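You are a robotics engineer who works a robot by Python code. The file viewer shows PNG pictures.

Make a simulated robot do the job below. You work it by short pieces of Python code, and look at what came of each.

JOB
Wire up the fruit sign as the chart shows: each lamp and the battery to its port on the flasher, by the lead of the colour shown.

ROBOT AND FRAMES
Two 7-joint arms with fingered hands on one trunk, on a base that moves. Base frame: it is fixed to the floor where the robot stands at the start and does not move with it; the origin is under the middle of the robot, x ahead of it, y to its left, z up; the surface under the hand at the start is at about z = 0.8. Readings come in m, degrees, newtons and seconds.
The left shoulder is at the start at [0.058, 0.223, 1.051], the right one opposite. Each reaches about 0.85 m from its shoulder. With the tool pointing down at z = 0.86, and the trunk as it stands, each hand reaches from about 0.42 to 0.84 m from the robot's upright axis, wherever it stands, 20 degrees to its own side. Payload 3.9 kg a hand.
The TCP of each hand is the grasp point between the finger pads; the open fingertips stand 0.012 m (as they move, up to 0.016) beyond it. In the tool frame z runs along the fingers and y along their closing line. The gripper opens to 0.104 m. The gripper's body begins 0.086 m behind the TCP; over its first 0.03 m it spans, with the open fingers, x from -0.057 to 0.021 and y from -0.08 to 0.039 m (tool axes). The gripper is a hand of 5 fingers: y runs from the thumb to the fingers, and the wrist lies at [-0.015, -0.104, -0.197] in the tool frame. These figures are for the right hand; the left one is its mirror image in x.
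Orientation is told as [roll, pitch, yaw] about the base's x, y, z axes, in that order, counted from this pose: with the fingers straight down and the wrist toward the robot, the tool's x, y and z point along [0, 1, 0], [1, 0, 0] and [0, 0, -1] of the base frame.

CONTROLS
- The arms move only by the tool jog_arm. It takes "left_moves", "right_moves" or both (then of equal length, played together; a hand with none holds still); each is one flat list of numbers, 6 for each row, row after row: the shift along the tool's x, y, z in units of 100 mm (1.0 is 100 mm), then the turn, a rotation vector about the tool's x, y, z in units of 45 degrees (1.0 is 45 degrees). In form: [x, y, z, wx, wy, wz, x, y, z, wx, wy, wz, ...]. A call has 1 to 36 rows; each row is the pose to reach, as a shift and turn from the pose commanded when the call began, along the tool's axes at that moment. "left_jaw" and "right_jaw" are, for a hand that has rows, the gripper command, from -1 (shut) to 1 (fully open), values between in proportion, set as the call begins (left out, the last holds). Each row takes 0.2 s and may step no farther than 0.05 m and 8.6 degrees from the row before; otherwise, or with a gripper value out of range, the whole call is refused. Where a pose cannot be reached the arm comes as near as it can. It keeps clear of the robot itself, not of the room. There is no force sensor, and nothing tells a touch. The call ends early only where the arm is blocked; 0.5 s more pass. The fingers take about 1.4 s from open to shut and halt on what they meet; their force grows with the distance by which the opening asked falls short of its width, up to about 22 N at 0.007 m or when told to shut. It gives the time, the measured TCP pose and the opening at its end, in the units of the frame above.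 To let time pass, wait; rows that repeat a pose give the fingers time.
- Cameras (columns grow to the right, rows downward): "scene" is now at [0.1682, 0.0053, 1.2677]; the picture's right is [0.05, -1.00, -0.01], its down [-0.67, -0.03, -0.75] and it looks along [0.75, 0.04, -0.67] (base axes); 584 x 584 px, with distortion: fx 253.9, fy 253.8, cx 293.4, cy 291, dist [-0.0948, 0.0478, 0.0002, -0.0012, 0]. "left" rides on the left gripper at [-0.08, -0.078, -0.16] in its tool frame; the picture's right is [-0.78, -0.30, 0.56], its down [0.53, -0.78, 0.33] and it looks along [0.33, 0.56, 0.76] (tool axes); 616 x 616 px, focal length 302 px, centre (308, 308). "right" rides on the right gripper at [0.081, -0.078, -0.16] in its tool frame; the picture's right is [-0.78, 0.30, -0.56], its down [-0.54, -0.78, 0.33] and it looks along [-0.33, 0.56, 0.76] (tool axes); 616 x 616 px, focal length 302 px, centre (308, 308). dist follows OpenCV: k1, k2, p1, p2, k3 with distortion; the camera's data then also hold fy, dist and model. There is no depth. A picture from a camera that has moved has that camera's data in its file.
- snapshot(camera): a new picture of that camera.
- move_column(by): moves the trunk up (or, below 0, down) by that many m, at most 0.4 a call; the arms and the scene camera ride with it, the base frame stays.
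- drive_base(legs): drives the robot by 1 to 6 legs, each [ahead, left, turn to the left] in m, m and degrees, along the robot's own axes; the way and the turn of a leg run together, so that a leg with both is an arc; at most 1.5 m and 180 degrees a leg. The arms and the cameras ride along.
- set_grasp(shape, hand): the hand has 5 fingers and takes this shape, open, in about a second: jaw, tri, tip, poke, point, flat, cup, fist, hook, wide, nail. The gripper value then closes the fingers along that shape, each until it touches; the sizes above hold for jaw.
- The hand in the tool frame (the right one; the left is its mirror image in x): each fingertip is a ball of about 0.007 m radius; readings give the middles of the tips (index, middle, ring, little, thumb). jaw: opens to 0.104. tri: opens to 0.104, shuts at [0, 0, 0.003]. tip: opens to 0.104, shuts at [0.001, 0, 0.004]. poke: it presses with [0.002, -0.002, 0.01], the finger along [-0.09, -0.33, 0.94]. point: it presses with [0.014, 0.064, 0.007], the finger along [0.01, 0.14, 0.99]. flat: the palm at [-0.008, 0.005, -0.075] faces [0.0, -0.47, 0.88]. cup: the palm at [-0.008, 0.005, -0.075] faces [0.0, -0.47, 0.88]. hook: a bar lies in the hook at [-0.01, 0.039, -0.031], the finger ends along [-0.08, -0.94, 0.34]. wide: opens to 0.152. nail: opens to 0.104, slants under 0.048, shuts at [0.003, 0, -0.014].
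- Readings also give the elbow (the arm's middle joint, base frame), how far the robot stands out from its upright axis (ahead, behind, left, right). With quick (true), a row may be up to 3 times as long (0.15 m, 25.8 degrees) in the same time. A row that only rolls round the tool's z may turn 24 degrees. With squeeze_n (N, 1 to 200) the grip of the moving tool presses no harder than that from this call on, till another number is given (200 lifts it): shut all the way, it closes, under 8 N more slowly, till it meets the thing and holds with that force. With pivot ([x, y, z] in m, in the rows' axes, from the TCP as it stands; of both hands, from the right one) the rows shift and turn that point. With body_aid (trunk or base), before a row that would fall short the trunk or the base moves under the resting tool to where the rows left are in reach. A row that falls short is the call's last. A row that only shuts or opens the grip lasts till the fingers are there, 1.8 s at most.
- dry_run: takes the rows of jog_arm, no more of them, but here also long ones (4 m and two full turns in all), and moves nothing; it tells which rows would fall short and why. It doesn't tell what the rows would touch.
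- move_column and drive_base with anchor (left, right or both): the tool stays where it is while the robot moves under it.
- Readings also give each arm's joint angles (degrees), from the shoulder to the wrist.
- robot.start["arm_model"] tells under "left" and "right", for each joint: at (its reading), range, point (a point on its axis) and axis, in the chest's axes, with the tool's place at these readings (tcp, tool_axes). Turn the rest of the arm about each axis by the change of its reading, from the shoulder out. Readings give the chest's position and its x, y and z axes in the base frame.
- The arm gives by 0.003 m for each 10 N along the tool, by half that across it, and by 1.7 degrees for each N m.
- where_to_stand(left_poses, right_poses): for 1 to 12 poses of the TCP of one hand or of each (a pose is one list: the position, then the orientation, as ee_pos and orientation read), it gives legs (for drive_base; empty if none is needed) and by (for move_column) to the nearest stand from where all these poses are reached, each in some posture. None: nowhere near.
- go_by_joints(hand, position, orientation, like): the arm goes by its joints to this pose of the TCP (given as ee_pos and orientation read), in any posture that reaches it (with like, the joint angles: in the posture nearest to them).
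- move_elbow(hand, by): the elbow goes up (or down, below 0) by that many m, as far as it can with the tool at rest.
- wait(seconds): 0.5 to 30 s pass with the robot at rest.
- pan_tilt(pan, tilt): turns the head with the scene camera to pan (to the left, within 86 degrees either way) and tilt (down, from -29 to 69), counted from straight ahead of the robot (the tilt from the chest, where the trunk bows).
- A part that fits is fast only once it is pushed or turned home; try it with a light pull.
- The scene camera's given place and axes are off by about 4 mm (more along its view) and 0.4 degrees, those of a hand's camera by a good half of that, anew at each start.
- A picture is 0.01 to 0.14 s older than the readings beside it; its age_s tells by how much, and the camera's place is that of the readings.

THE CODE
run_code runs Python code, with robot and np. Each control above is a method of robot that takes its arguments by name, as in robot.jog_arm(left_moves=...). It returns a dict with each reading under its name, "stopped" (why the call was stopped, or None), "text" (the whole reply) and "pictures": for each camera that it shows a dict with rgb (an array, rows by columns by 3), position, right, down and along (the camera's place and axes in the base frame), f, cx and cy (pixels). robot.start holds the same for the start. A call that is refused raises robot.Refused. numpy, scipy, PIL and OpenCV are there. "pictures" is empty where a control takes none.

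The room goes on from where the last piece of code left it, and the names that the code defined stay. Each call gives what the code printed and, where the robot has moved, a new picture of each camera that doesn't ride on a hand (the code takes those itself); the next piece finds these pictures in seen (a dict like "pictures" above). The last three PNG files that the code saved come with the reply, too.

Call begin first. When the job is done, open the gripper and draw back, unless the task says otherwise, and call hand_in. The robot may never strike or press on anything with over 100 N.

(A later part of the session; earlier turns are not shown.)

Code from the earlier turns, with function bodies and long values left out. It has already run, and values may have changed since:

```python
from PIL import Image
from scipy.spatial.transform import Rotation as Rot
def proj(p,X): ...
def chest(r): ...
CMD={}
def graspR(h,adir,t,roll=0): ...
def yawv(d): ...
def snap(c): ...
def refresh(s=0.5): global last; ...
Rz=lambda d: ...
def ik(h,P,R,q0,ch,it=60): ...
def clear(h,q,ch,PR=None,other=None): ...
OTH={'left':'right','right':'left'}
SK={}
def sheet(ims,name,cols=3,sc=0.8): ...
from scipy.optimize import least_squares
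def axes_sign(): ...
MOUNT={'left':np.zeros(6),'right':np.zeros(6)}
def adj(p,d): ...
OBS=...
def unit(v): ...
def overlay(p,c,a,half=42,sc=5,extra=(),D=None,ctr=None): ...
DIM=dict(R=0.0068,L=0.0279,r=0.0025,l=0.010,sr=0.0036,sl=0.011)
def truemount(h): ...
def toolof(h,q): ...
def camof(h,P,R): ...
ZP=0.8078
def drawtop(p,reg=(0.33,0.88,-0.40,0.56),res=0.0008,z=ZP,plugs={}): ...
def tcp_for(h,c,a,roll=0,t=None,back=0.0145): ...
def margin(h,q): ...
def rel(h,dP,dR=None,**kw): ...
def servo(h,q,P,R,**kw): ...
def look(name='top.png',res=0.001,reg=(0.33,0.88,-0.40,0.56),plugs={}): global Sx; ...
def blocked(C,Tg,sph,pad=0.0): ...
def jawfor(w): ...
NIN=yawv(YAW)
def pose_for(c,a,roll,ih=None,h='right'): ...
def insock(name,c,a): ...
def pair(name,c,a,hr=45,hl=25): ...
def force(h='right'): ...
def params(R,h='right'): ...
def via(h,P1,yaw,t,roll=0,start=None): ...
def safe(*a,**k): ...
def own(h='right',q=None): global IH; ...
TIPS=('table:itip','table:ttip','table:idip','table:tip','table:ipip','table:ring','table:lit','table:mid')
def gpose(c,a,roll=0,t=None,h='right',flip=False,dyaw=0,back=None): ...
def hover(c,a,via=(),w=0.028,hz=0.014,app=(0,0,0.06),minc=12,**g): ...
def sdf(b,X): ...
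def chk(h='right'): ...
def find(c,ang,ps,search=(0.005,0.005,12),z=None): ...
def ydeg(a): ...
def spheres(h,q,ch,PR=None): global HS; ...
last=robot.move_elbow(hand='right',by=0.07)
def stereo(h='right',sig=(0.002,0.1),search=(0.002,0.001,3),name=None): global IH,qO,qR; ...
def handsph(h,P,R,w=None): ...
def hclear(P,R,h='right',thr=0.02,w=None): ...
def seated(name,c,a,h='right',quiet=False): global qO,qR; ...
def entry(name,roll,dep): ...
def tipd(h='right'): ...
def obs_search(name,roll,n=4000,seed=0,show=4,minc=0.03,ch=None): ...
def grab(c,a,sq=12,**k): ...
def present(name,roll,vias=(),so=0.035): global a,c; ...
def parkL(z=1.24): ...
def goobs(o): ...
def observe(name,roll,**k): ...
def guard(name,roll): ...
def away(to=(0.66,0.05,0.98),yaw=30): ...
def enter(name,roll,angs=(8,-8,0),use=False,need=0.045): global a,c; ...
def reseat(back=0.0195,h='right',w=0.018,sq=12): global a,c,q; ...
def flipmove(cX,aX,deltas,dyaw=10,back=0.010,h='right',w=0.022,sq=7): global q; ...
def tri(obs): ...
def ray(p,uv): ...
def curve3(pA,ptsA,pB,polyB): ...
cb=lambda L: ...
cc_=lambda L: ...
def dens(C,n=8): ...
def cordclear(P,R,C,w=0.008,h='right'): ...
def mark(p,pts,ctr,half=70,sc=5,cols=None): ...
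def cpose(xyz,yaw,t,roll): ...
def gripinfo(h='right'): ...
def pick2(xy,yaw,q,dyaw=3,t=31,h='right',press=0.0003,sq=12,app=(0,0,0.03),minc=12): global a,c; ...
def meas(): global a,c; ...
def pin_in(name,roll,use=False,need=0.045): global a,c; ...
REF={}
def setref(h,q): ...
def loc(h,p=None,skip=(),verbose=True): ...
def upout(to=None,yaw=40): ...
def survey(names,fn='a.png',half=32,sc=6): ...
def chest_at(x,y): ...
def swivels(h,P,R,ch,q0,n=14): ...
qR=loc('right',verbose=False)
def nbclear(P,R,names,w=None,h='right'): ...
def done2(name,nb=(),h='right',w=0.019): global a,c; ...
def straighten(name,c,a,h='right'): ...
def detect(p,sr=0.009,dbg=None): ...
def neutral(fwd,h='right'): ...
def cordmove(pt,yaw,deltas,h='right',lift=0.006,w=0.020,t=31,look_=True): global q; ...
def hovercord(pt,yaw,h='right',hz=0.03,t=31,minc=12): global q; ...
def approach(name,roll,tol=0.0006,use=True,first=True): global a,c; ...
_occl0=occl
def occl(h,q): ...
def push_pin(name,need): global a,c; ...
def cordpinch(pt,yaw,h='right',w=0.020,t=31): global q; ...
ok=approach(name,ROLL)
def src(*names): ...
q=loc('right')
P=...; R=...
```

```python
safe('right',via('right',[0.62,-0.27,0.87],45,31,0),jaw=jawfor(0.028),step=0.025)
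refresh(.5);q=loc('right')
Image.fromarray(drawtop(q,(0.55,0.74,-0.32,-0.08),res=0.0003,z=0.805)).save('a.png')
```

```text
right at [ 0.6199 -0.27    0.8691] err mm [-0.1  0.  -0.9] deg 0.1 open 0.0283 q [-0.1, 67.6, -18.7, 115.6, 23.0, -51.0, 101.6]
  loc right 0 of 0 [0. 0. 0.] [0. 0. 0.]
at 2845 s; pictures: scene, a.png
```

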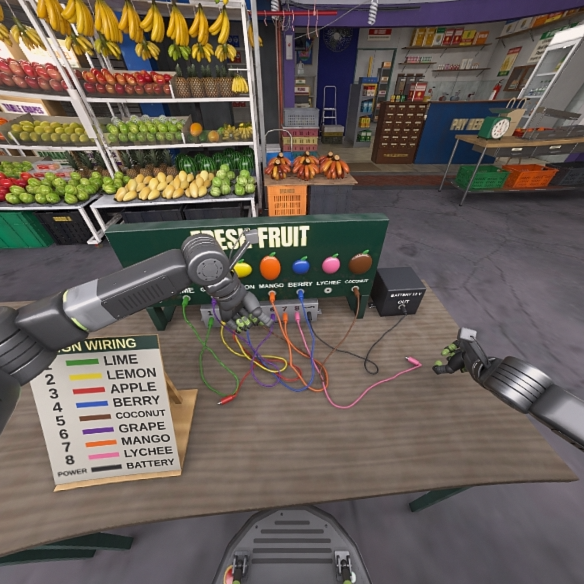

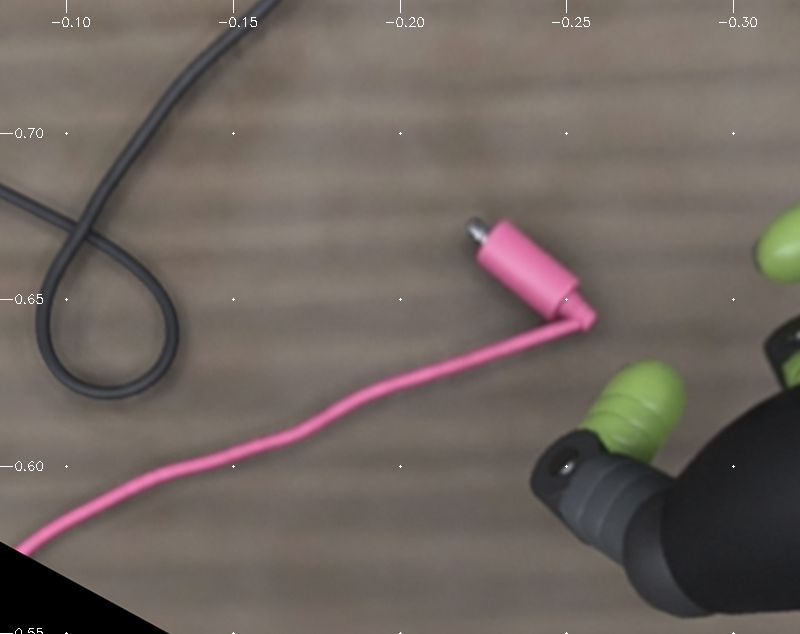

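```python
def lightmove(cX,aX,deltas,dyaw=3,back=0.011,h='right',w=0.022,sq=5,up=0.003,t=29,lift=0.004,app=(0,0,0.04),minc=12):
    global q
    g=dict(t=t,dyaw=dyaw,back=back,h=h)
    hover(cX,aX,hz=0.02,w=w,app=app,minc=minc,**g)
    q=loc(h,verbose=False);cX,aX=find(cX,ydeg(aX),[q]);P,R=gpose(cX,aX,**g)
    servo(h,q,P+[0,0,0.008],R,step=0.005,quiet=True,jaw=jawfor(0.020))
    q=loc(h,verbose=False);servo(h,q,P+[0,0,up],R,step=0.003,quiet=True)
    q=loc(h,verbose=False);ims=[overlay(q,cX,aX,60,5)]
    rel(h,[0,0,0],jaw=-1,squeeze_n=sq,quiet=True);refresh(1.0);print(tipd(h))
    q=loc(h,verbose=False);ims.append(overlay(q,cX,aX,60,5));sheet(ims,'p.png',2,0.6);chk(h)
    rel(h,[0,0,lift],quiet=True)
    for d in deltas: rel(h,[d[0],d[1],0],Rz(d[2]) if len(d)>2 else None,step=0.008,astep=4,quiet=True)
    q=loc(h,verbose=False);ims.append(mark(q,[],toolof(h,q)[0],60,5));sheet(ims,'p.png',3,0.6)
    chk(h);rel(h,[0,0,-lift],quiet=True)
    rel(h,[0,0,0],jaw=jawfor(0.026),quiet=True);refresh(.5)
    rel(h,[0,0,0.04],step=0.01,quiet=True);refresh(.5);q=loc(h,verbose=False)
c,a=find((0.668,-0.227),48,[q])
lightmove(c,a,[(0.012,-0.008,-18),(0.012,0.0,-15)])
Image.fromarray(drawtop(q,(0.57,0.76,-0.32,-0.08),res=0.0003,z=0.805)).save('a.png')
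```

```text
found [ 0.6666 -0.2273  0.8078] yaw 50.4 [(46, 41)]
  clearance {'table:itip': 18}
right at [ 0.6621 -0.2314  0.814 ] err mm [-0.3  0.6  0.5] deg 0.2 open 0.0228 q [12.5, 55.2, -29.4, 102.5, 23.5, -46.8, 85.9]
found [ 0.6675 -0.2275  0.8078] yaw 50.8 [(37, 30)]
tips 24.8 splay 1.6 open 7.9
   tips 24.8 splay 1.6 open 7.9
   tips 24.8 splay 1.6 open 7.8
at 2859 s; pictures: scene, p.png, a.png
```

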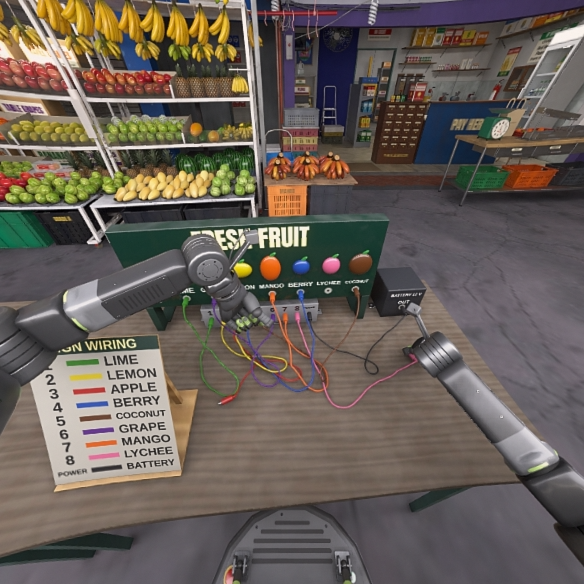

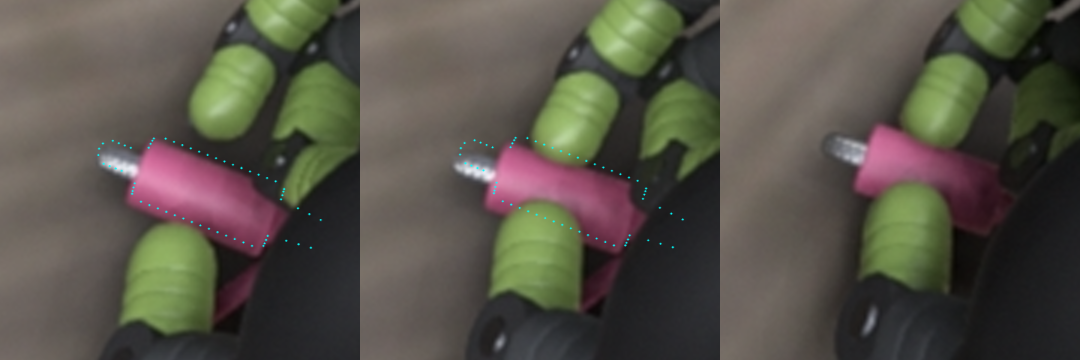

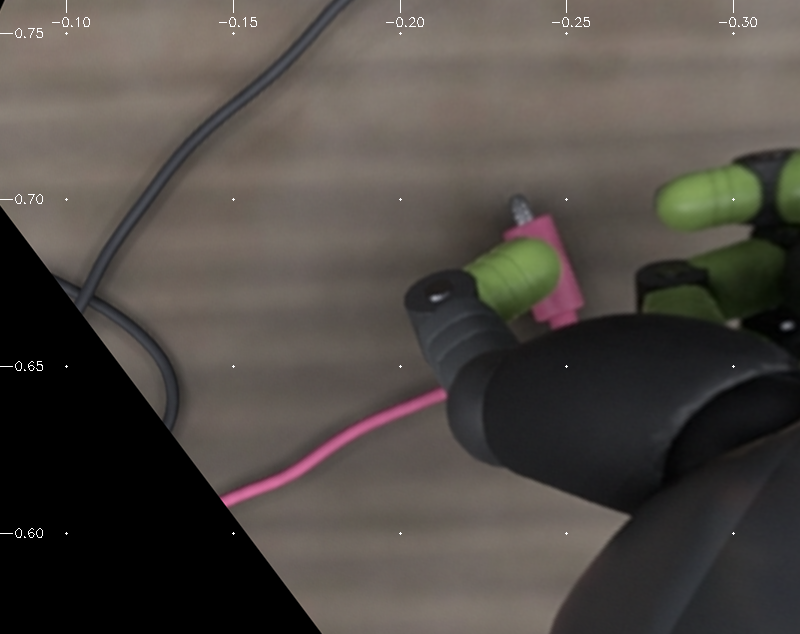

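```python
P,R=CMD['right'];rel('right',[-0.012,-0.02,0.0],quiet=True,jaw=jawfor(0.028));refresh(.5);q=loc('right')
pick2((0.692,-0.239),19,q,sq=8,press=0.0005)
```

```text
loc right 0 of 0 [0. 0. 0.] [0. 0. 0.]
found [ 0.6927 -0.2355  0.8078] yaw 20.3 [(35, 28)]
  clearance {'table:itip': 12, 'table:palm': 30}
right at [ 0.6781 -0.2429  0.8088] err mm [ 0.3 -2.2  1.1] deg 0.4 open 0.028 q [13.1, 39.2, -24.9, 101.9, -0.9, -71.2, 108.6]
  plug [ 0.6927 -0.2357  0.8078] 22.1 [(39, 35)] n 0
  plug [ 0.6934 -0.2355  0.8078] 20.3 [(44, 33)] n 0
  tool err before closing [ 0.6 -1.2  1.1]
  refit [ 0.6943 -0.2358  0.8078] 21.2 [(36, 33)] (array([ 0.0207,  0.0007, -0.0024]), array([0.8535, 0.0329, 0.52  ]))
  tool err closed [ 0.3 -0.8  1.3] tips 23.0 splay -0.6 open 11.0
  own [(37, 32)] shift mm 0.8 deg 1.9 tips 24.8 splay -0.3 open 10.8
back 21.3 above 1.0 open 10.8 [ 0.0205 -0.0005 -0.002 ]
at 2867 s; pictures: scene, p.png
```

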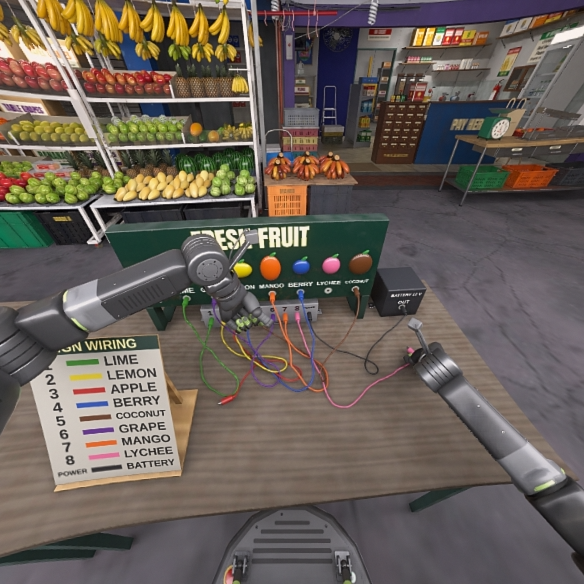

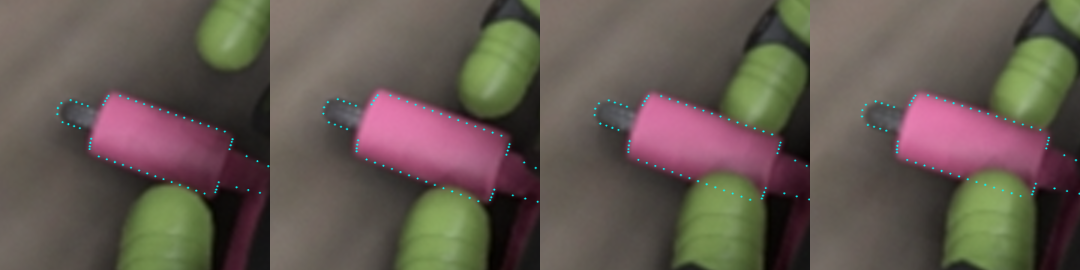

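```python
name='lychee'
safe('right',[pose_for([0.68,-0.22,0.86],yawv(15),8)],fresh=False,step=0.012,allow=TIPS)
own();print(gripinfo())
for ro in (28,32,35,38,42,46,50):
    P,R=entry(name,ro,0.003);P2,R2=pose_for(SK[name]+NIN*(0.0103-DIM['l']),NIN,ro)
    qq,e=ik('right',P,R,last['right_joint angles'],chest(last),150)
    print(ro,hclear(P,R),nbclear(P,R,['coconut','berry']),'| home',hclear(P2,R2),nbclear(P2,R2,['coconut','berry']),np.round(qq),round(e,4))
```

```text
clearance {'table:ring': 22}
right at [ 0.664  -0.2227  0.8483] err mm [0.1 0.3 0.9] deg 0.5 open 0.0108 q [14.3, 36.4, -20.7, 109.0, 3.9, -84.7, 112.2]
  own [(34, 29)] shift mm 1.7 deg 2.0 tips 23.7 splay 0.4 open 10.8
back 21.6 above 2.2 open 10.8
28 {'in_coconut:ipip': 12, 'in_coconut:iprox': 16} {'coconut': ('ipip', 14), 'berry': ('tip', 42)} | home {'sign:itip': 13, 'sign:tip': 13, 'in_coconut:ipip': 11, 'in_coconut:iprox': 13} {'coconut': ('ipip', 13), 'berry': ('tip', 40)} [ 48.   2. -29.  75.   2. -97. 129.] 0.0
32 {'in_coconut:ipip': 12, 'in_coconut:iprox': 14} {'coconut': ('ipip+', 13), 'berry': ('tip', 45)} | home {'sign:itip': 13, 'sign:tip': 13, 'in_coconut:ipip': 11, 'in_coconut:iprox': 12} {'coconut': ('ipip+', 12), 'berry': ('tip', 43)} [ 47.   3. -28.  76.   5. -96. 130.] 0.0
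35 {'in_coconut:ipip': 13, 'in_coconut:iprox': 14} {'coconut': ('ipip+', 13), 'berry': ('tip', 47)} | home {'sign:itip': 13, 'sign:tip': 13, 'in_coconut:iprox': 11, 'in_coconut:ipip': 11} {'coconut': ('ipip+', 11), 'berry': ('tip', 45)} [ 47.   4. -27.  76.   8. -96. 130.] 0.0
38 {'in_coconut:ipip': 13, 'in_coconut:iprox': 14} {'coconut': ('ipip+', 12), 'berry': ('tip', 48)} | home {'sign:itip': 13, 'sign:tip': 13, 'lamps:tmcp': 19, 'in_coconut:iprox': 11, 'in_coconut:ipip': 12} {'coconut': ('ipip+', 10), 'berry': ('tip', 47)} [ 47.   5. -26.  77.  11. -95. 131.] 0.0003
42 {'in_coconut:iprox': 14, 'in_coconut:imcp': 15} {'coconut': ('ipip+', 11), 'berry': ('tip', 51)} | home {'sign:itip': 13, 'sign:tip': 13, 'lamps:tmcp': 18, 'in_coconut:imcp': 9, 'in_coconut:iprox': 11} {'coconut': ('ipip+', 9), 'berry': ('tip', 49)} [ 46.   5. -24.  77.  14. -94. 131.] 0.0002
46 {'in_coconut:imcp': 12, 'in_coconut:iprox': 14} {'coconut': ('ipip+', 10), 'berry': ('tip', 54)} | home {'sign:itip': 13, 'sign:tip': 13, 'lamps:tmcp': 18, 'in_coconut:imcp': 7, 'in_coconut:iprox': 11} {'coconut': ('ipip+', 7), 'berry': ('tip', 52)} [ 45.   5. -22.  77.  17. -93. 130.] 0.0002
50 {'in_coconut:imcp': 10, 'in_coconut:iprox': 14} {'coconut': ('ipip+', 8), 'berry': ('tip', 56)} | home {'sign:itip': 13, 'sign:tip': 13, 'lamps:tmcp': 18, 'in_coconut:imcp': 4, 'in_coconut:iprox': 12} {'coconut': ('imcp', 5), 'berry': ('tip', 54)} [ 45.   5. -19.  78.  19. -92. 130.] 0.0002
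at 2868 s; pictures: scene
```

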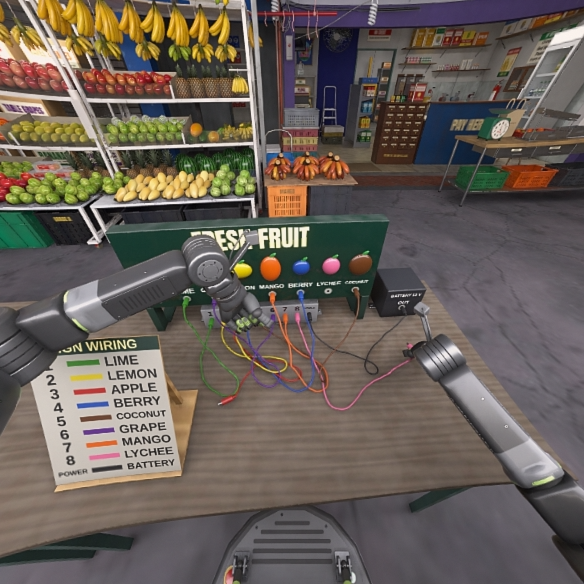

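```python
ROLL=36
print([j['range'] for j in robot.start['arm_model']['right']['joints']] if isinstance(robot.start['arm_model']['right'],dict) and 'joints' in robot.start['arm_model']['right'] else robot.start['arm_model']['right'])
observe(name,ROLL);REF.clear()
safe('right',[pose_for([0.68,-0.15,0.91],yawv(12),22),pose_for([0.70,-0.06,0.94],yawv(8),32)],fresh=False,step=0.012,allow=TIPS)
im=own();print(gripinfo());sheet([im,snap('left')['rgb']],'b.png',2,0.8)
```

```text
{'at': [135.36, 31.98, -76.18, 107.24, 92.91, -102.88, 75.46], 'range': [[-66.0, 170.0], [-23.0, 147.0], [-147.0, 147.0], [2.0, 144.0], [-164.0, 164.0], [-115.0, 115.0], [-172.0, 172.0]], 'point': [[0.0381, -0.1544, 0.0003], [0.0381, -0.224, 0.0002], [0.0966, -0.2761, 0.0596], [0.2369, -0.3812, 0.2088], [0.2499, -0.2951, 0.2556], [0.251, -0.1011, 0.3239], [0.2911, -0.1011, 0.2862]], 'axis': [[0.0001, -1.0, -0.0008], [0.7127, 0.0007, -0.7014], [0.595, -0.5301, 0.6041], [-0.7809, -0.2033, 0.5907], [0.0055, 0.9433, 0.3319], [0.6636, -0.2517, 0.7045], [0.728, 0.0007, -0.6855]], 'slides': [False, False, False, False, False, False, False], 'tcp': [0.3873, -0.086, 0.1471], 'tool_axes': [[-0.0001, 1.0, 0.0009], [0.9856, -0.0001, 0.1689], [0.1689, 0.0009, -0.9856]]}
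  obs 0.308 [0.638 0.147 0.999] [-32.  51.  37.] stereo 54 los 52 clear 35 [537. 193.]
  obs 0.315 [0.66  0.186 0.996] [-34.  47.  22.] stereo 57 los 50 clear 33 [534. 178.]
  obs 0.316 [0.666 0.192 1.   ] [-34.  44.  13.] stereo 55 los 52 clear 37 [513. 153.]
  obs 0.324 [0.691 0.167 0.992] [-41.  22.  28.] stereo 52 los 55 clear 32 [494. 281.]
  obs 0.329 [0.651 0.173 1.035] [-40.  51.   4.] stereo 51 los 55 clear 39 [449. 119.]
  obs 0.334 [0.586 0.158 1.012] [-32.  53.  29.] stereo 54 los 52 clear 49 [552.  91.]
  cands 539 {'chartfore': 179, 'strutfore': 10, 'armitip/wrist': 1}
  clearance {'chart:fore': 35}
{'chart:fore': 36}
right at [ 0.6839 -0.057   0.9285] err mm [ 0.1  0.5 -0.4] deg 0.4 open 0.0108 q [30.4, 14.8, -22.0, 109.9, 10.0, -109.3, 124.8]
  own [(34, 30)] shift mm 0.1 deg 0.4 tips 23.7 splay 0.4 open 10.8
back 21.6 above 2.3 open 10.8
at 2874 s; pictures: scene, b.png
```

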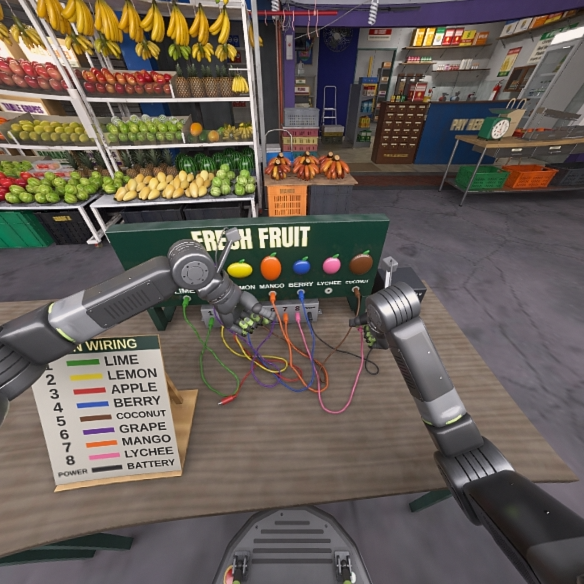

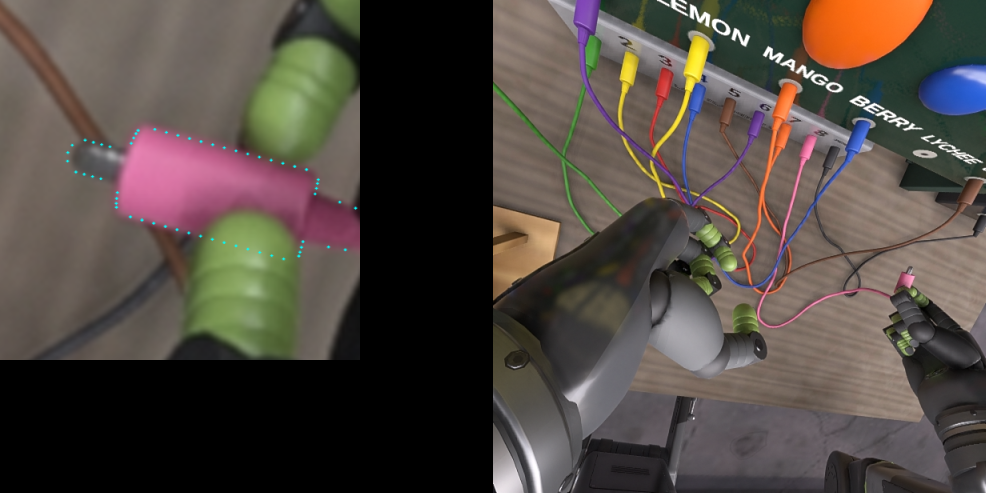

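```python
present(name,ROLL,[pose_for([0.74,-0.015,0.945],yawv(5),ROLL)])
qO=loc('left');setref('left',qO);guard(name,ROLL)
ok=approach(name,ROLL);print(ok);sheet(pair(name,c,a,40,22),'b.png',2,0.7)
```

```text
clearance {'in_coconut:ipip': 29}
right at [0.7717 0.0018 0.9294] err mm [0.4 0.1 2.1] deg 0.2 open 0.0108 q [46.6, 11.0, -34.0, 85.6, 16.8, -99.1, 137.5]
  own [(34, 32)] shift mm 0.1 deg 0.2 tips 23.7 splay 0.4 open 10.8
  stereo [(31, 31), (15, 14)] (1, 1) moved [ 0.4  0.4 -2.1] deg 0.2 t 32.7 [ 0.0189 -0.0016  0.0003] tips 23.7 splay 0.4 open 10.8
tip: gap 23.9 right -1.1 up 0.4 mm; axis right -0.1 up 0.1 deg
  loc left 1 of 1 [ 1.5 -0.2 -0.9] [0.01 0.04 0.  ]
  ref left 82
  entry clearance {'in_coconut:ipip': 13, 'in_coconut:iprox': 14}
  stereo [(31, 27), (15, 11)] (1, 175) moved [ 0.1 -0.  -0.1] deg 0.6 t 32.2 [ 0.0189 -0.0015  0.0004] tips 23.7 splay 0.4 open 10.8
   tip: gap 8.2 right 0.3 up -0.3 mm; axis right 0.6 up 1.2 deg back 22.0 above 4.5 open 10.8
Traceback (most recent call last):
  File "code383", line 3, in <module>
    ok=approach(name,ROLL);print(ok);sheet(pair(name,c,a,40,22),'b.png',2,0.7)
  File "code356", line 8, in approach
    if above(c,a)>0.004 or last['right_opening']<0.0052: raise Halt('grip creeping')
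                                                         ^^^^^^^^^^^^^^^^^^^^^^^^^^^
Halt: grip creeping
at 2878 s; pictures: scene, b.png
```

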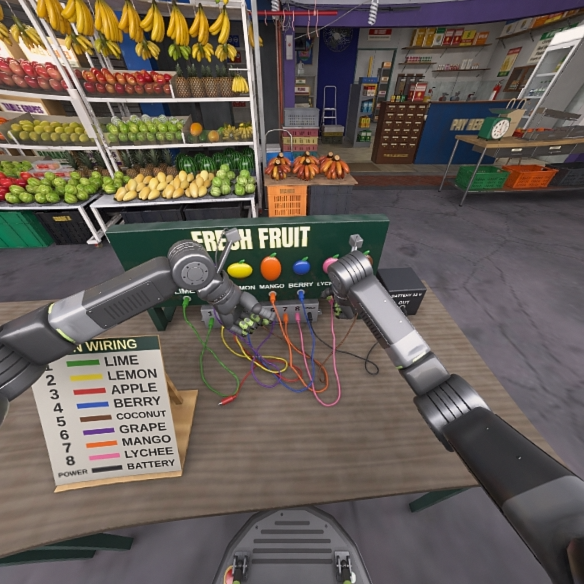

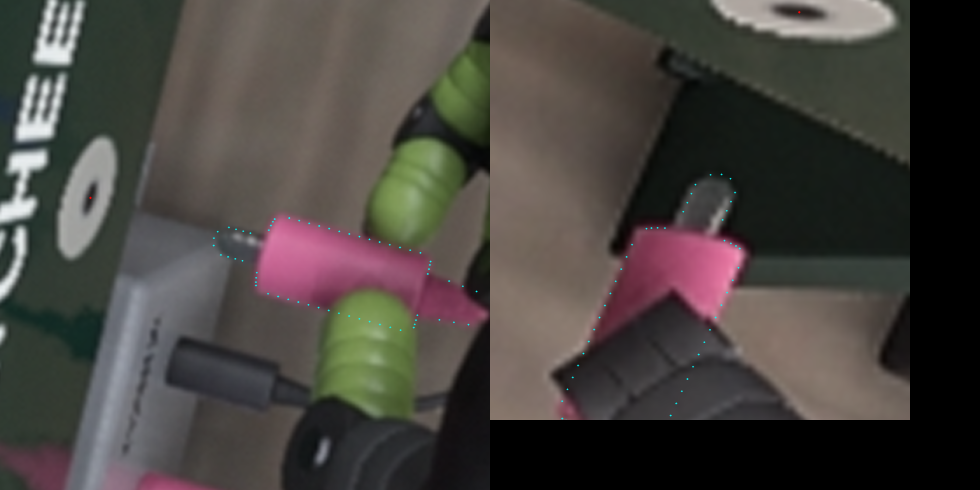

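```python
_loc1=loc
TB={}
def loc(h,p=None,skip=(),verbose=True):
    q=_loc1(h,p,skip,verbose)
    if h in TB:
        X,d=TB[h];q=dict(q);q['position']=q['position']+unit(X-q['position'])*d
    return q
TB['right']=(SK[name],0.002)
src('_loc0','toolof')
c,a=stereo();print(gripinfo())
ok=approach(name,ROLL,first=False);print(ok);sheet(pair(name,c,a,40,22),'b.png',2,0.7)
```

```text
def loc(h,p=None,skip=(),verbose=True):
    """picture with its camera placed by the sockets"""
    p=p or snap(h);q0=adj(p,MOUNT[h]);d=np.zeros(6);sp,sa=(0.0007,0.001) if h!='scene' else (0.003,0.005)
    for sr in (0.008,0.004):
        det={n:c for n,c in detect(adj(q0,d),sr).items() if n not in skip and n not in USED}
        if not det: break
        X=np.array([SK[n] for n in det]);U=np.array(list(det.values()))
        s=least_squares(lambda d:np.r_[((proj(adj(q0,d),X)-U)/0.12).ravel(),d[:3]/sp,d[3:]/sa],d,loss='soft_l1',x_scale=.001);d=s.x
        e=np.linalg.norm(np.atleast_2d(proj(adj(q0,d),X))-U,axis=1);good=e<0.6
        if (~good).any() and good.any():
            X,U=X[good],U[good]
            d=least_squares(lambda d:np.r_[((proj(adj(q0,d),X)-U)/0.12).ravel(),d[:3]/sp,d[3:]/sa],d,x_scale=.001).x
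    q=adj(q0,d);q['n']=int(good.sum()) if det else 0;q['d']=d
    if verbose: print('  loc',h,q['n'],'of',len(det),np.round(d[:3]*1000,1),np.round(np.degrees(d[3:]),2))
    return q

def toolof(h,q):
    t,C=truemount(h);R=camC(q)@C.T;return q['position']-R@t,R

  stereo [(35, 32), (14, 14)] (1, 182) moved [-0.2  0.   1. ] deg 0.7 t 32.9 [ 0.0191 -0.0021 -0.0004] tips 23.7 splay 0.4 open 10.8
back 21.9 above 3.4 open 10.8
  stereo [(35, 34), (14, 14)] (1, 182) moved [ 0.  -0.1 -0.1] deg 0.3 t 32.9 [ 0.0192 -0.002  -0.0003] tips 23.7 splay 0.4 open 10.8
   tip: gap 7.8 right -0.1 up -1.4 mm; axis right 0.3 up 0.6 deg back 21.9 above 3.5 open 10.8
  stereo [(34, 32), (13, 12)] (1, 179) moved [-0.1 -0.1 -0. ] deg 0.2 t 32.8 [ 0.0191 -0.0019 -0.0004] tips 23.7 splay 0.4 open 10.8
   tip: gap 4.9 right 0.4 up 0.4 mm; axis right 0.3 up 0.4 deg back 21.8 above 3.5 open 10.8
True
at 2879 s; pictures: scene, b.png
```

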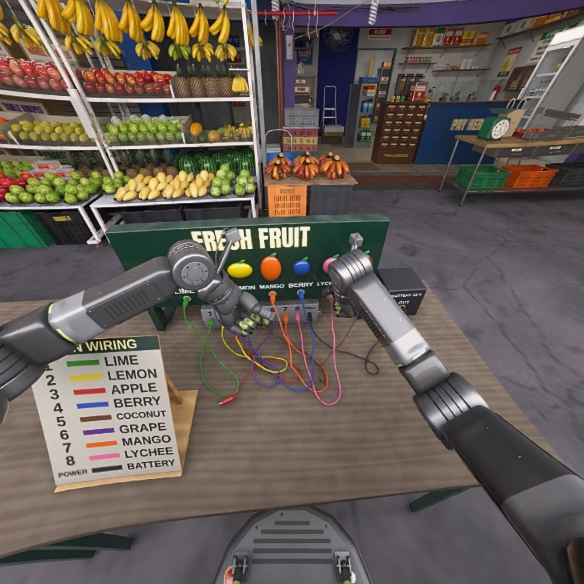

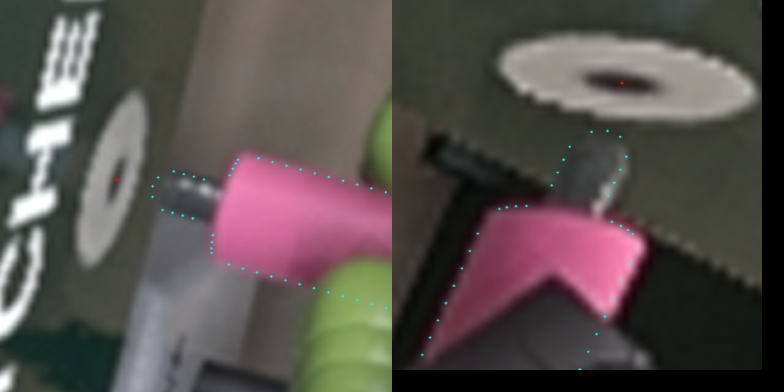

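```python
TB['right']=(SK[name],0.003)
c,a=stereo(search=None,sig=(0.001,0.015));print(insock(name,c,a),gripinfo())
push_pin(name,0.030)
sheet(pair(name,c,a,40,22),'b.png',2,0.7)
```

```text
stereo [(34, 29), (13, 12)] (1, 178) moved [-0.2 -0.2  0.9] deg 0.0 t 32.8 [ 0.0194 -0.0023 -0.0012] tips 23.7 splay 0.4 open 10.8
tip: gap 4.8 right 0.4 up 0.3 mm; axis right 0.3 up 0.4 deg back 21.6 above 2.7 open 10.8
  stereo [(32, 29), (9, 6)] (0, 179) moved [-0.5 -0.3 -0.5] deg 3.2 t 33.4 [ 0.0188 -0.0018 -0.0012] tips 23.3 splay 0.1 open 9.9
tip: gap -0.3 right -0.7 up -1.6 mm; axis right 2.6 up -1.8 deg cmd-actual mm: fwd 1.9 up 1.8 side 0.8 | N fwd 14 up 11 side 6 back 20.5 above 2.2 open 9.9
Traceback (most recent call last):
  File "code385", line 3, in <module>
    push_pin(name,0.030)
    ~~~~~~~~^^^^^^^^^^^^
  File "code358", line 8, in push_pin
    if depth(name,c,a)<0.0013: raise Halt('pin not in')
                               ^^^^^^^^^^^^^^^^^^^^^^^^
Halt: pin not in
at 2881 s; pictures: scene, b.png
```

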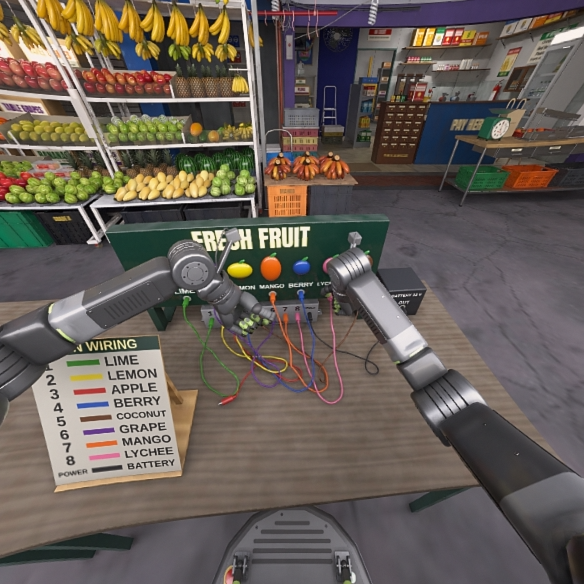

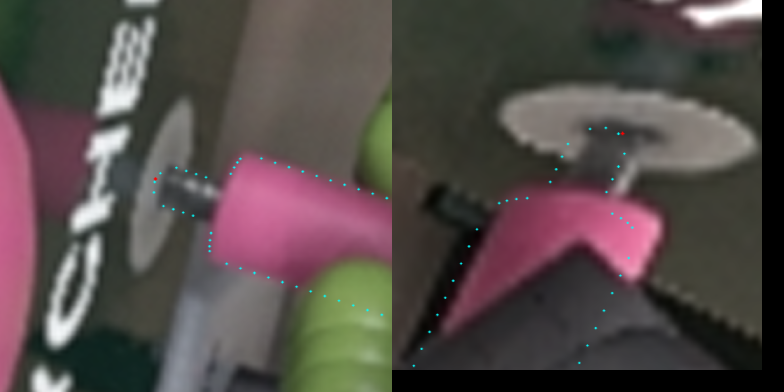

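```python
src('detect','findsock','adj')
p=snap('right');q0=adj(p,MOUNT['right']);print(detect(q0,0.008).get(name),proj(q0,SK[name]))
c,a=seated(name,c,a)
ex=[(SK[name],(255,0,0))]
n,r,u=axes_sign();ring=[SK[name]+0.01*(r*np.cos(t)+u*np.sin(t)) for t in np.linspace(0,6.28,24)]
sheet(pair(name,c,a,40,22)+[mark(q0,ring,SK[name],25,11),mark(qO,ring,SK[name],25,11)],'b.png',2,0.7)
```

```text
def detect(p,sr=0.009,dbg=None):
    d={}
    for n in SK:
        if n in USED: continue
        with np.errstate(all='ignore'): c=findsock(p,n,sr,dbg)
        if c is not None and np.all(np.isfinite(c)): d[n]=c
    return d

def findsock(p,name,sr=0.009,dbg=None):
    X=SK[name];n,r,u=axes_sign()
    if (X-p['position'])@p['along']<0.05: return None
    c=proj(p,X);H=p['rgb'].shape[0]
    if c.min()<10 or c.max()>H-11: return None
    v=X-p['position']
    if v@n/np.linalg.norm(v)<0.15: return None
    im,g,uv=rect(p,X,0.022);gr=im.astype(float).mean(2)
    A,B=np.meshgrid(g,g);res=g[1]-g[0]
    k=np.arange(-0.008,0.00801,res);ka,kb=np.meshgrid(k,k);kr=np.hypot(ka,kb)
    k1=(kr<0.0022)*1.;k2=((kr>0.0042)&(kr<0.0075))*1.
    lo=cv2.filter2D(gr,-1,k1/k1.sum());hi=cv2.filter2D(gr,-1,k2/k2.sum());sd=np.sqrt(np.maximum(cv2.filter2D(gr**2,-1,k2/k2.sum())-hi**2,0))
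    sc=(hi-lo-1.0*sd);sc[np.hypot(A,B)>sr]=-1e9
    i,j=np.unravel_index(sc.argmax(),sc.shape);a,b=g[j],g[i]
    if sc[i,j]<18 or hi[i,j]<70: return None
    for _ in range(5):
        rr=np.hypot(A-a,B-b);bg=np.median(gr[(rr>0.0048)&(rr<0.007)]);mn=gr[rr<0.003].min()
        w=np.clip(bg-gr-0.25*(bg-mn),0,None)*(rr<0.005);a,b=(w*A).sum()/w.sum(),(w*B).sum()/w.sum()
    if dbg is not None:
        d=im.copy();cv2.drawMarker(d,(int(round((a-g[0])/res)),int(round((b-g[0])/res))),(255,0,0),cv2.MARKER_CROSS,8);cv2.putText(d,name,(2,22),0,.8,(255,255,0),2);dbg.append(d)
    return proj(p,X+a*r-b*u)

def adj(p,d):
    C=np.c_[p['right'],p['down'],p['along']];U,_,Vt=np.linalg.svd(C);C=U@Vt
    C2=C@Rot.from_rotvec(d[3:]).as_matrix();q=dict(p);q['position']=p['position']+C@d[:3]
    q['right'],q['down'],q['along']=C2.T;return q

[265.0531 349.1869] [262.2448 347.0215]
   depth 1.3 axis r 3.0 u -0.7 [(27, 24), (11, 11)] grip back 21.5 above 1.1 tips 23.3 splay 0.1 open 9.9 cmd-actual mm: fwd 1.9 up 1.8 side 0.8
at 2881 s; pictures: b.png
```

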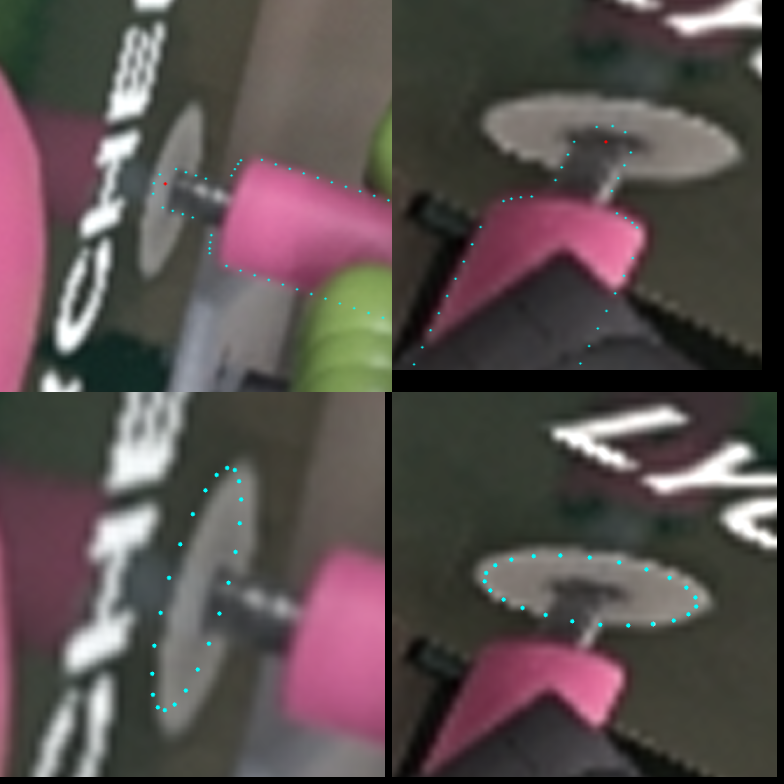

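```python
from scipy.ndimage import map_coordinates
RR=0.011
def ringpts(q,name,Rr=None):
    n,r,u=axes_sign();S=SK[name];Rr=Rr or RR;g=q['rgb'].astype(float).min(2);out=[];C=q['position']
    seg=S-np.linspace(0,0.04,21)[:,None]*NIN
    for t in np.linspace(0,2*np.pi,60,endpoint=False):
        e=r*np.cos(t)+u*np.sin(t);X=S+Rr*e;d=unit(X-C);w=seg-C;w=w-np.outer(w@d,d)
        if np.linalg.norm(w,axis=1).min()<0.0085 and e@(-d+NIN*(d@NIN))>-0.3*np.linalg.norm(d-NIN*(d@NIN)): continue
        uv=proj(q,X);tg=unit(proj(q,X+0.0005*np.cross(n,e))-uv);nm=np.array([tg[1],-tg[0]])
        if nm@(uv-proj(q,S))<0: nm=-nm
        s=np.arange(-3,3.01,.25);pp=uv+s[:,None]*nm;v=map_coordinates(g,[pp[:,1],pp[:,0]],order=1);gr=v[:-4]-v[4:];i=gr.argmax()
        if gr[i]<12 or i in(0,len(gr)-1): continue
        w_=np.clip(gr-0.6*gr[i],0,None)*(abs(np.arange(len(gr))-i)<5);out.append((X,uv+nm*(w_@s[2:-2]/w_.sum()),nm,e))
    return out
def ringfix(q,name,verbose=False,free=False):
    q=dict(q)
    for it in range(3):
        o=ringpts(q,name)
        if len(o)<12: return q
        X,U,N,E=[np.array(z) for z in zip(*o)];v=unit(SK[name]-q['position']);e1=unit(np.cross(v,q['down']));e2=np.cross(v,e1)
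        def f(x):
            q2=dict(q);q2['position']=q['position']+e1*x[0]+e2*x[1]
            return np.r_[((proj(q2,X+E*x[2])-U)*N).sum(1)/0.25,x[2]/(0.002 if free else 0.0002)]
        s=least_squares(f,np.zeros(3),loss='soft_l1',x_scale=.001);q['position']=q['position']+e1*s.x[0]+e2*s.x[1]
        if verbose: print('  ring',len(o),np.round(s.x*1000,2),'rms %.2f'%(np.std(s.fun)*.25))
    q['ring']=len(o);return q
qq=ringfix(qO,name,True,True);print(qq['position']-qO['position'])
qq=ringfix(qR,name,True,True);print(qq['position']-qR['position'])
ring=[SK[name]+RR*(r*np.cos(t)+u*np.sin(t)) for t in np.linspace(0,6.28,24)]
sheet([mark(qq,ring,SK[name],25,11),mark(ringfix(qO,name),ring,SK[name],25,11)],'b.png',2,0.8)
```

```text
ring 40 [ 0.13 -0.31  0.  ] rms 0.15
  ring 40 [-0.01 -0.01  0.02] rms 0.14
  ring 40 [0.   0.   0.02] rms 0.14
[-0.0003 -0.0001 -0.0001]
  ring 37 [ 0.97  0.7  -0.11] rms 0.26
  ring 40 [-0.06  0.08 -0.04] rms 0.15
  ring 41 [ 0.    0.02 -0.04] rms 0.38
[ 0.0011 -0.0005  0.0002]
at 2881 s; pictures: b.png
```

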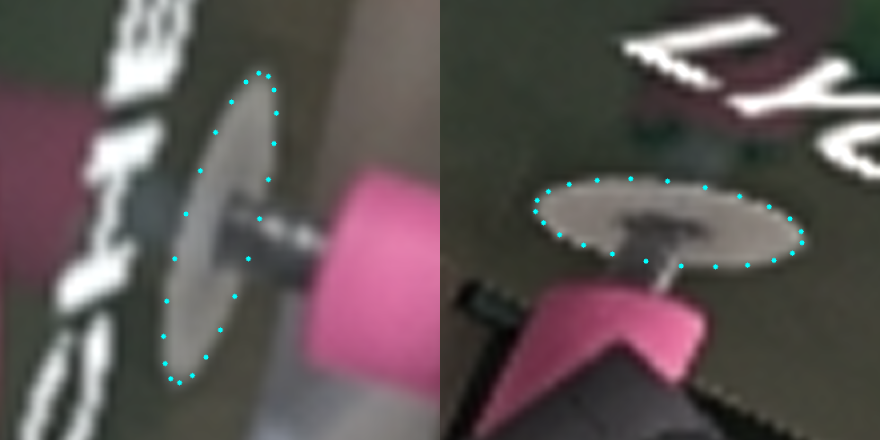

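```python
LAMPS=('apple','lime','grape','lemon','mango','berry','lychee','coconut')
def loc(h,p=None,skip=(),verbose=True):
    q=_loc1(h,p,skip,verbose)
    if h in TB:
        X,d=TB[h];q=dict(q);q['position']=q['position']+unit(X-q['position'])*d
    if h!='scene' and skip and skip[0] in LAMPS:
        try:
            q2=ringfix(q,skip[0])
            if np.linalg.norm(q2['position']-q['position'])<0.003: q=q2
        except Exception as e: print('ringfix',e)
    return q
c,a=seated(name,c,a)
c,a=stereo(search=(1,),sig=(0.0012,0.05),name=name);print(insock(name,c,a),force(),gripinfo())
sheet(pair(name,c,a,40,22),'b.png',2,0.8)
```

```text
depth 1.2 axis r 3.0 u -0.3 [(30, 29), (9, 8)] grip back 20.3 above 1.7 tips 23.3 splay 0.1 open 9.9 cmd-actual mm: fwd 0.9 up 1.4 side 0.5 
  stereo [(32, 29), (9, 8)] (0, 180) moved [-0.1 -0.1  0.4] deg 0.5 t 32.9 [ 0.0189 -0.002  -0.0016] tips 23.3 splay 0.1 open 9.9
tip: gap -1.3 right -0.0 up -0.9 mm; axis right 2.8 up -1.4 deg cmd-actual mm: fwd 0.9 up 1.4 side 0.5 | N fwd 7 up 7 side 3 back 20.4 above 2.0 open 9.9
at 2881 s; pictures: b.png
```

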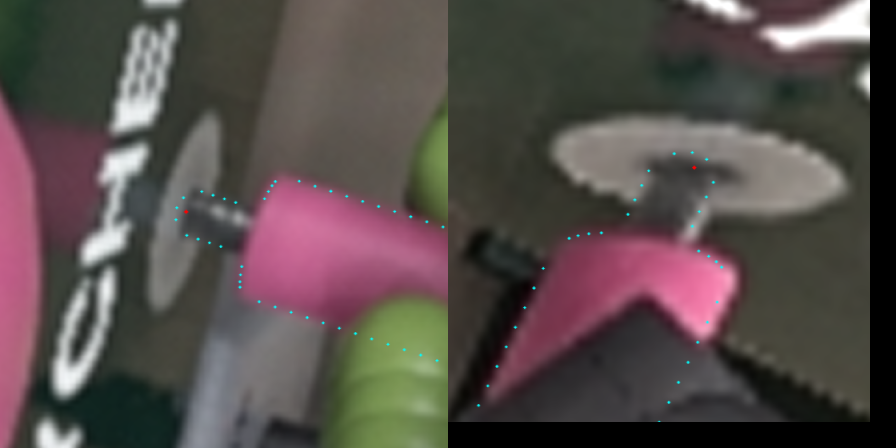

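```python
def obs2(hO,name,works,N=40000,seed=0,ch=None,q0=None,qW=None,minc=0.03,show=6,side=None,yawr=None,amin=50,far=0.36,keep=400,tr=(5,75),rr=(-60,80)):
    """poses of the observing hand hO; works = tool poses of the other hand (first one is used for the line of sight)"""
    hW=OTH[hO];rs=np.random.RandomState(seed);ch=ch or chest(last);q0=q0 if q0 is not None else last[hO+'_joint angles'];qW=qW if qW is not None else last[hW+'_joint angles']
    n,r,u=axes_sign();S=SK[name];Ws=[]
    for P,R in works:
        qq,e=ik(hW,P,R,qW,ch,150);Ws.append(spheres(hW,qq,ch,(P,R)))
    W=(np.vstack([w[0] for w in Ws]),np.concatenate([w[1] for w in Ws]),sum([list(w[2]) for w in Ws],[]))
    X0,r0,n0=handsph(hW,*works[0],0.0125);m=np.array([k not in('itip','ttip') for k in n0]);H0=(X0[m],r0[m],None)
    CW=camof(hW,*works[0])['position'];vW=CW-S;vW=unit(vW-n*(vW@n));tm,Cm=truemount(hO);sg=1 if hO=='left' else -1
    Xl,rl,nl=handsph(hO,np.zeros(3),np.eye(3));ml=np.array([k!='cam' and rl[i]>0 for i,k in enumerate(nl)])
    Cs=[]
    for i in range(N//10):
        d=rs.uniform(0.15,far);el=np.radians(rs.uniform(8,40));az=rs.uniform(-100,100) if side is None else rs.uniform(*side)
        v=u*np.cos(np.radians(az))+r*np.sin(np.radians(az));C=S+d*(v*np.cos(el)-n*np.sin(el))
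        st=np.degrees(np.arccos(min(1,abs(v@vW))))
        if st<amin: continue
        los=min(blocked(C,S-n*s,H0) for s in (0.002,0.012,0.02))
        if los<0.006: continue
        if min(sdf(b,C[None])[0] for b in OBS.values())<minc+0.012: continue
        ln=C+np.linspace(0,.85,15)[:,None]*(S-C)
        if min(sdf(OBS[k],ln).min() for k in('chart','strut','lamps'))<0.004: continue
        Cs.append((d/np.sin(np.radians(st))/np.cos(el)-2*min(los,0.014),C,st,los))
    print('  camera places',len(Cs));cand=[]
    yawr=yawr or ((-110,20) if hO=='left' else (-20,110))
    for s,C,st,los in Cs:
        for j in range(25):
            y,t,ro=rs.uniform(*yawr),rs.uniform(*tr),rs.uniform(*rr)*sg
            R=graspR(hO,yawv(y),t,ro);P=C-R@tm;dc=(R@Cm).T@(S-C)
            if dc[2]<=0: continue
            pix=308+301.8*dc[:2]/dc[2]
            if pix.min()<60 or pix.max()>556: continue
            X=P+Xl@R.T
            if blocked(C+unit(S-C)*0.03,S-n*0.012,(X[ml],rl[ml],None))<0.018: continue
            cand.append((s*(0.6+0.4*dc[2]/np.linalg.norm(dc)),C,pix,P,R,X,st,los,(y,t,ro)))
    cand.sort(key=lambda x:x[0]);out=[];why={};tried=0
    for s,C,pix,P,R,X,st,los,par in cand:
        if min((sdf(b,X)-rl).min() for b in OBS.values())<minc: continue
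        if (np.linalg.norm(X[:,None]-W[0][None],axis=2)-rl[:,None]-W[1][None]).min()<minc: continue
        if np.linalg.norm(X[15]-ch[0]-ch[1]@[0.038,0.222*sg,0])>0.62: continue
        tried+=1
        if tried>keep: break
        qq,e=ik(hO,P,R,q0,ch,40)
        if e>1e-3 or margin(hO,qq)<6: why['ik']=why.get('ik',0)+1;continue
        k,v=min(clear(hO,qq,ch,(P,R),W).items(),key=lambda kv:kv[1][0])
        if v[0]<minc: why[k[0]+v[1]]=why.get(k[0]+v[1],0)+1;continue
        out.append((P,R));print('  obs %.3f'%s,np.round(P,3),np.round(par),'C',np.round(C,3),'stereo %.0f los %.0f clear %.0f'%(st,los*1e3,v[0]*1e3),np.round(pix),np.round(qq))
        if len(out)>=show: break
    print('  cands',len(cand),tried,why);return out
import time;t0=time.time()
P,R=toolof('right',qR);works=[(P,R),(P+NIN*0.009,R)]+[(SK[name]+dR@(P+NIN*0.005-SK[name]),dR@R) for an in (8,-8) for dR in [Rot.from_rotvec(NIN*np.radians(an)).as_matrix()]]
X0,r0,n0=handsph('right',P,R,0.0125);print([round(blocked(qO['position'],SK[name]-NIN*s,(X0[6:8],r0[6:8],0))*1e3) for s in (0.002,0.012,0.02)],qO['position'])
o=obs2('left',name,works,amin=40,far=0.4);print(time.time()-t0)
```

```text
[6, -3, -9] [0.6969 0.2144 1.1662]
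  camera places 739
  cands 1600 9 {'chartfore': 4, 'ik': 4, 'strutfore': 1}
8.105210542678833
at 2881 s; pictures: none, as the robot has not moved
```

```python
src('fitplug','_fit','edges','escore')
_occl1=occl
def occl(h,q):
    C,r=_occl0(h,q);r=list(r)
    for i in (5,6,7): r[i]+=OCP
    return C,r
ims=[]
for OCP in (0.0,-0.002):
    c,a=seated(name,c,a);ims+=pair(name,c,a,40,22)
sheet(ims,'b.png',2,0.7)
```

```text
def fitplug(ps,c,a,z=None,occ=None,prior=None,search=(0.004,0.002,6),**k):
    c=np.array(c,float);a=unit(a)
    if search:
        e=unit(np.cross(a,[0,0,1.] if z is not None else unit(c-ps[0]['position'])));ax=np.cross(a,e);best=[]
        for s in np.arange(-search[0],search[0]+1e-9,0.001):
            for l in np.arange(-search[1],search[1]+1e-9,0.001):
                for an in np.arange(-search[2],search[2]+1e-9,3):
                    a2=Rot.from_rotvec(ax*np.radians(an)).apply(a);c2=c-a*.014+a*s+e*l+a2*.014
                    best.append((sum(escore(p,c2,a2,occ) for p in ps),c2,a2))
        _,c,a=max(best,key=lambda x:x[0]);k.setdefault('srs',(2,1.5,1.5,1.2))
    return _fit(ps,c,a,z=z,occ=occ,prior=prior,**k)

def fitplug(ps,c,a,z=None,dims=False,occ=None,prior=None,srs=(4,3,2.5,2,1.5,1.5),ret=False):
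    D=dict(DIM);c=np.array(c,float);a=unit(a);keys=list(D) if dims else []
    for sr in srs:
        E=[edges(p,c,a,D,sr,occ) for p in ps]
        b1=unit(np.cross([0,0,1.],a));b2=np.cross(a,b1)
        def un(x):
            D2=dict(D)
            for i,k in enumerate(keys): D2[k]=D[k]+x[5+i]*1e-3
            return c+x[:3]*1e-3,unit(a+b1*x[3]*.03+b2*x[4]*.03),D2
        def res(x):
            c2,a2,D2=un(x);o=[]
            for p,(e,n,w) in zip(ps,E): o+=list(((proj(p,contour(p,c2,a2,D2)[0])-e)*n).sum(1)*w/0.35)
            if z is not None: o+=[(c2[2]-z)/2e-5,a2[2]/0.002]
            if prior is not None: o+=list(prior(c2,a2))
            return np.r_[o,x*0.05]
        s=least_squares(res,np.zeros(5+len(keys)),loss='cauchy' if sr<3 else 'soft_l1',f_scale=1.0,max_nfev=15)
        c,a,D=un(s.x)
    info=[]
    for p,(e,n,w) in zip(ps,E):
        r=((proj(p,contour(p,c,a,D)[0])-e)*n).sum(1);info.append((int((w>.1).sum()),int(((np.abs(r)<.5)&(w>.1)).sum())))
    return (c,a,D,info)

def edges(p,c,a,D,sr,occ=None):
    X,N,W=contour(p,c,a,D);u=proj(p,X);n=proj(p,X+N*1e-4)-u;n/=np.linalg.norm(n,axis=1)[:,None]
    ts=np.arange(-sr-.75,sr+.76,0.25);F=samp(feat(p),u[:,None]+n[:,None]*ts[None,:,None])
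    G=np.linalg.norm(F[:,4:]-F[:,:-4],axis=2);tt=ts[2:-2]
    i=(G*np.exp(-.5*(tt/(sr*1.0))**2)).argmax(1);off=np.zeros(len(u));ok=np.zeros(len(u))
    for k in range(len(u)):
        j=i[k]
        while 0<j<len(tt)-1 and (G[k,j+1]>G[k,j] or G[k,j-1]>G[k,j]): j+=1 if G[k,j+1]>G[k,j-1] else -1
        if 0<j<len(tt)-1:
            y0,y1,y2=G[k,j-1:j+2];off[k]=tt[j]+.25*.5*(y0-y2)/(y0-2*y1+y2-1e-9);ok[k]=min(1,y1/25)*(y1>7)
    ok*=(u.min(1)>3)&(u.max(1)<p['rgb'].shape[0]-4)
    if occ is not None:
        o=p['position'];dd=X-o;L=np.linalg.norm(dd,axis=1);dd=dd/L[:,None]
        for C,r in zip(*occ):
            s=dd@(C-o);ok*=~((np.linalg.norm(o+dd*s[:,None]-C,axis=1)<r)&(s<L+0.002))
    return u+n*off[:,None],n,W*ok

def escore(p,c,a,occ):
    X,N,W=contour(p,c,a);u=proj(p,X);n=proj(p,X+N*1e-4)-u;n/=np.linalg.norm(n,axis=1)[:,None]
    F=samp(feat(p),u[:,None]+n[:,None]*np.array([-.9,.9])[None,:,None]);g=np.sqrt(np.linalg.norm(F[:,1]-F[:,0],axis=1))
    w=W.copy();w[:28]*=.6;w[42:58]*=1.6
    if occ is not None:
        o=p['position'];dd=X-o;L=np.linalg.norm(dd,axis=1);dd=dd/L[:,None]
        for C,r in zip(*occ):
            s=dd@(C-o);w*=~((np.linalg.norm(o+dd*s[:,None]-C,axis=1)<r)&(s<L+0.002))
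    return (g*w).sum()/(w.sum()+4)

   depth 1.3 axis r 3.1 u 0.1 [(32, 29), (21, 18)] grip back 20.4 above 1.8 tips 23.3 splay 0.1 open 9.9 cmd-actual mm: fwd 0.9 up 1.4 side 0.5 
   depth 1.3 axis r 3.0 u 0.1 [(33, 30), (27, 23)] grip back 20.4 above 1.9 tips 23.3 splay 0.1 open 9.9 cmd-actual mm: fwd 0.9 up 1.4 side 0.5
at 2881 s; pictures: b.png
```

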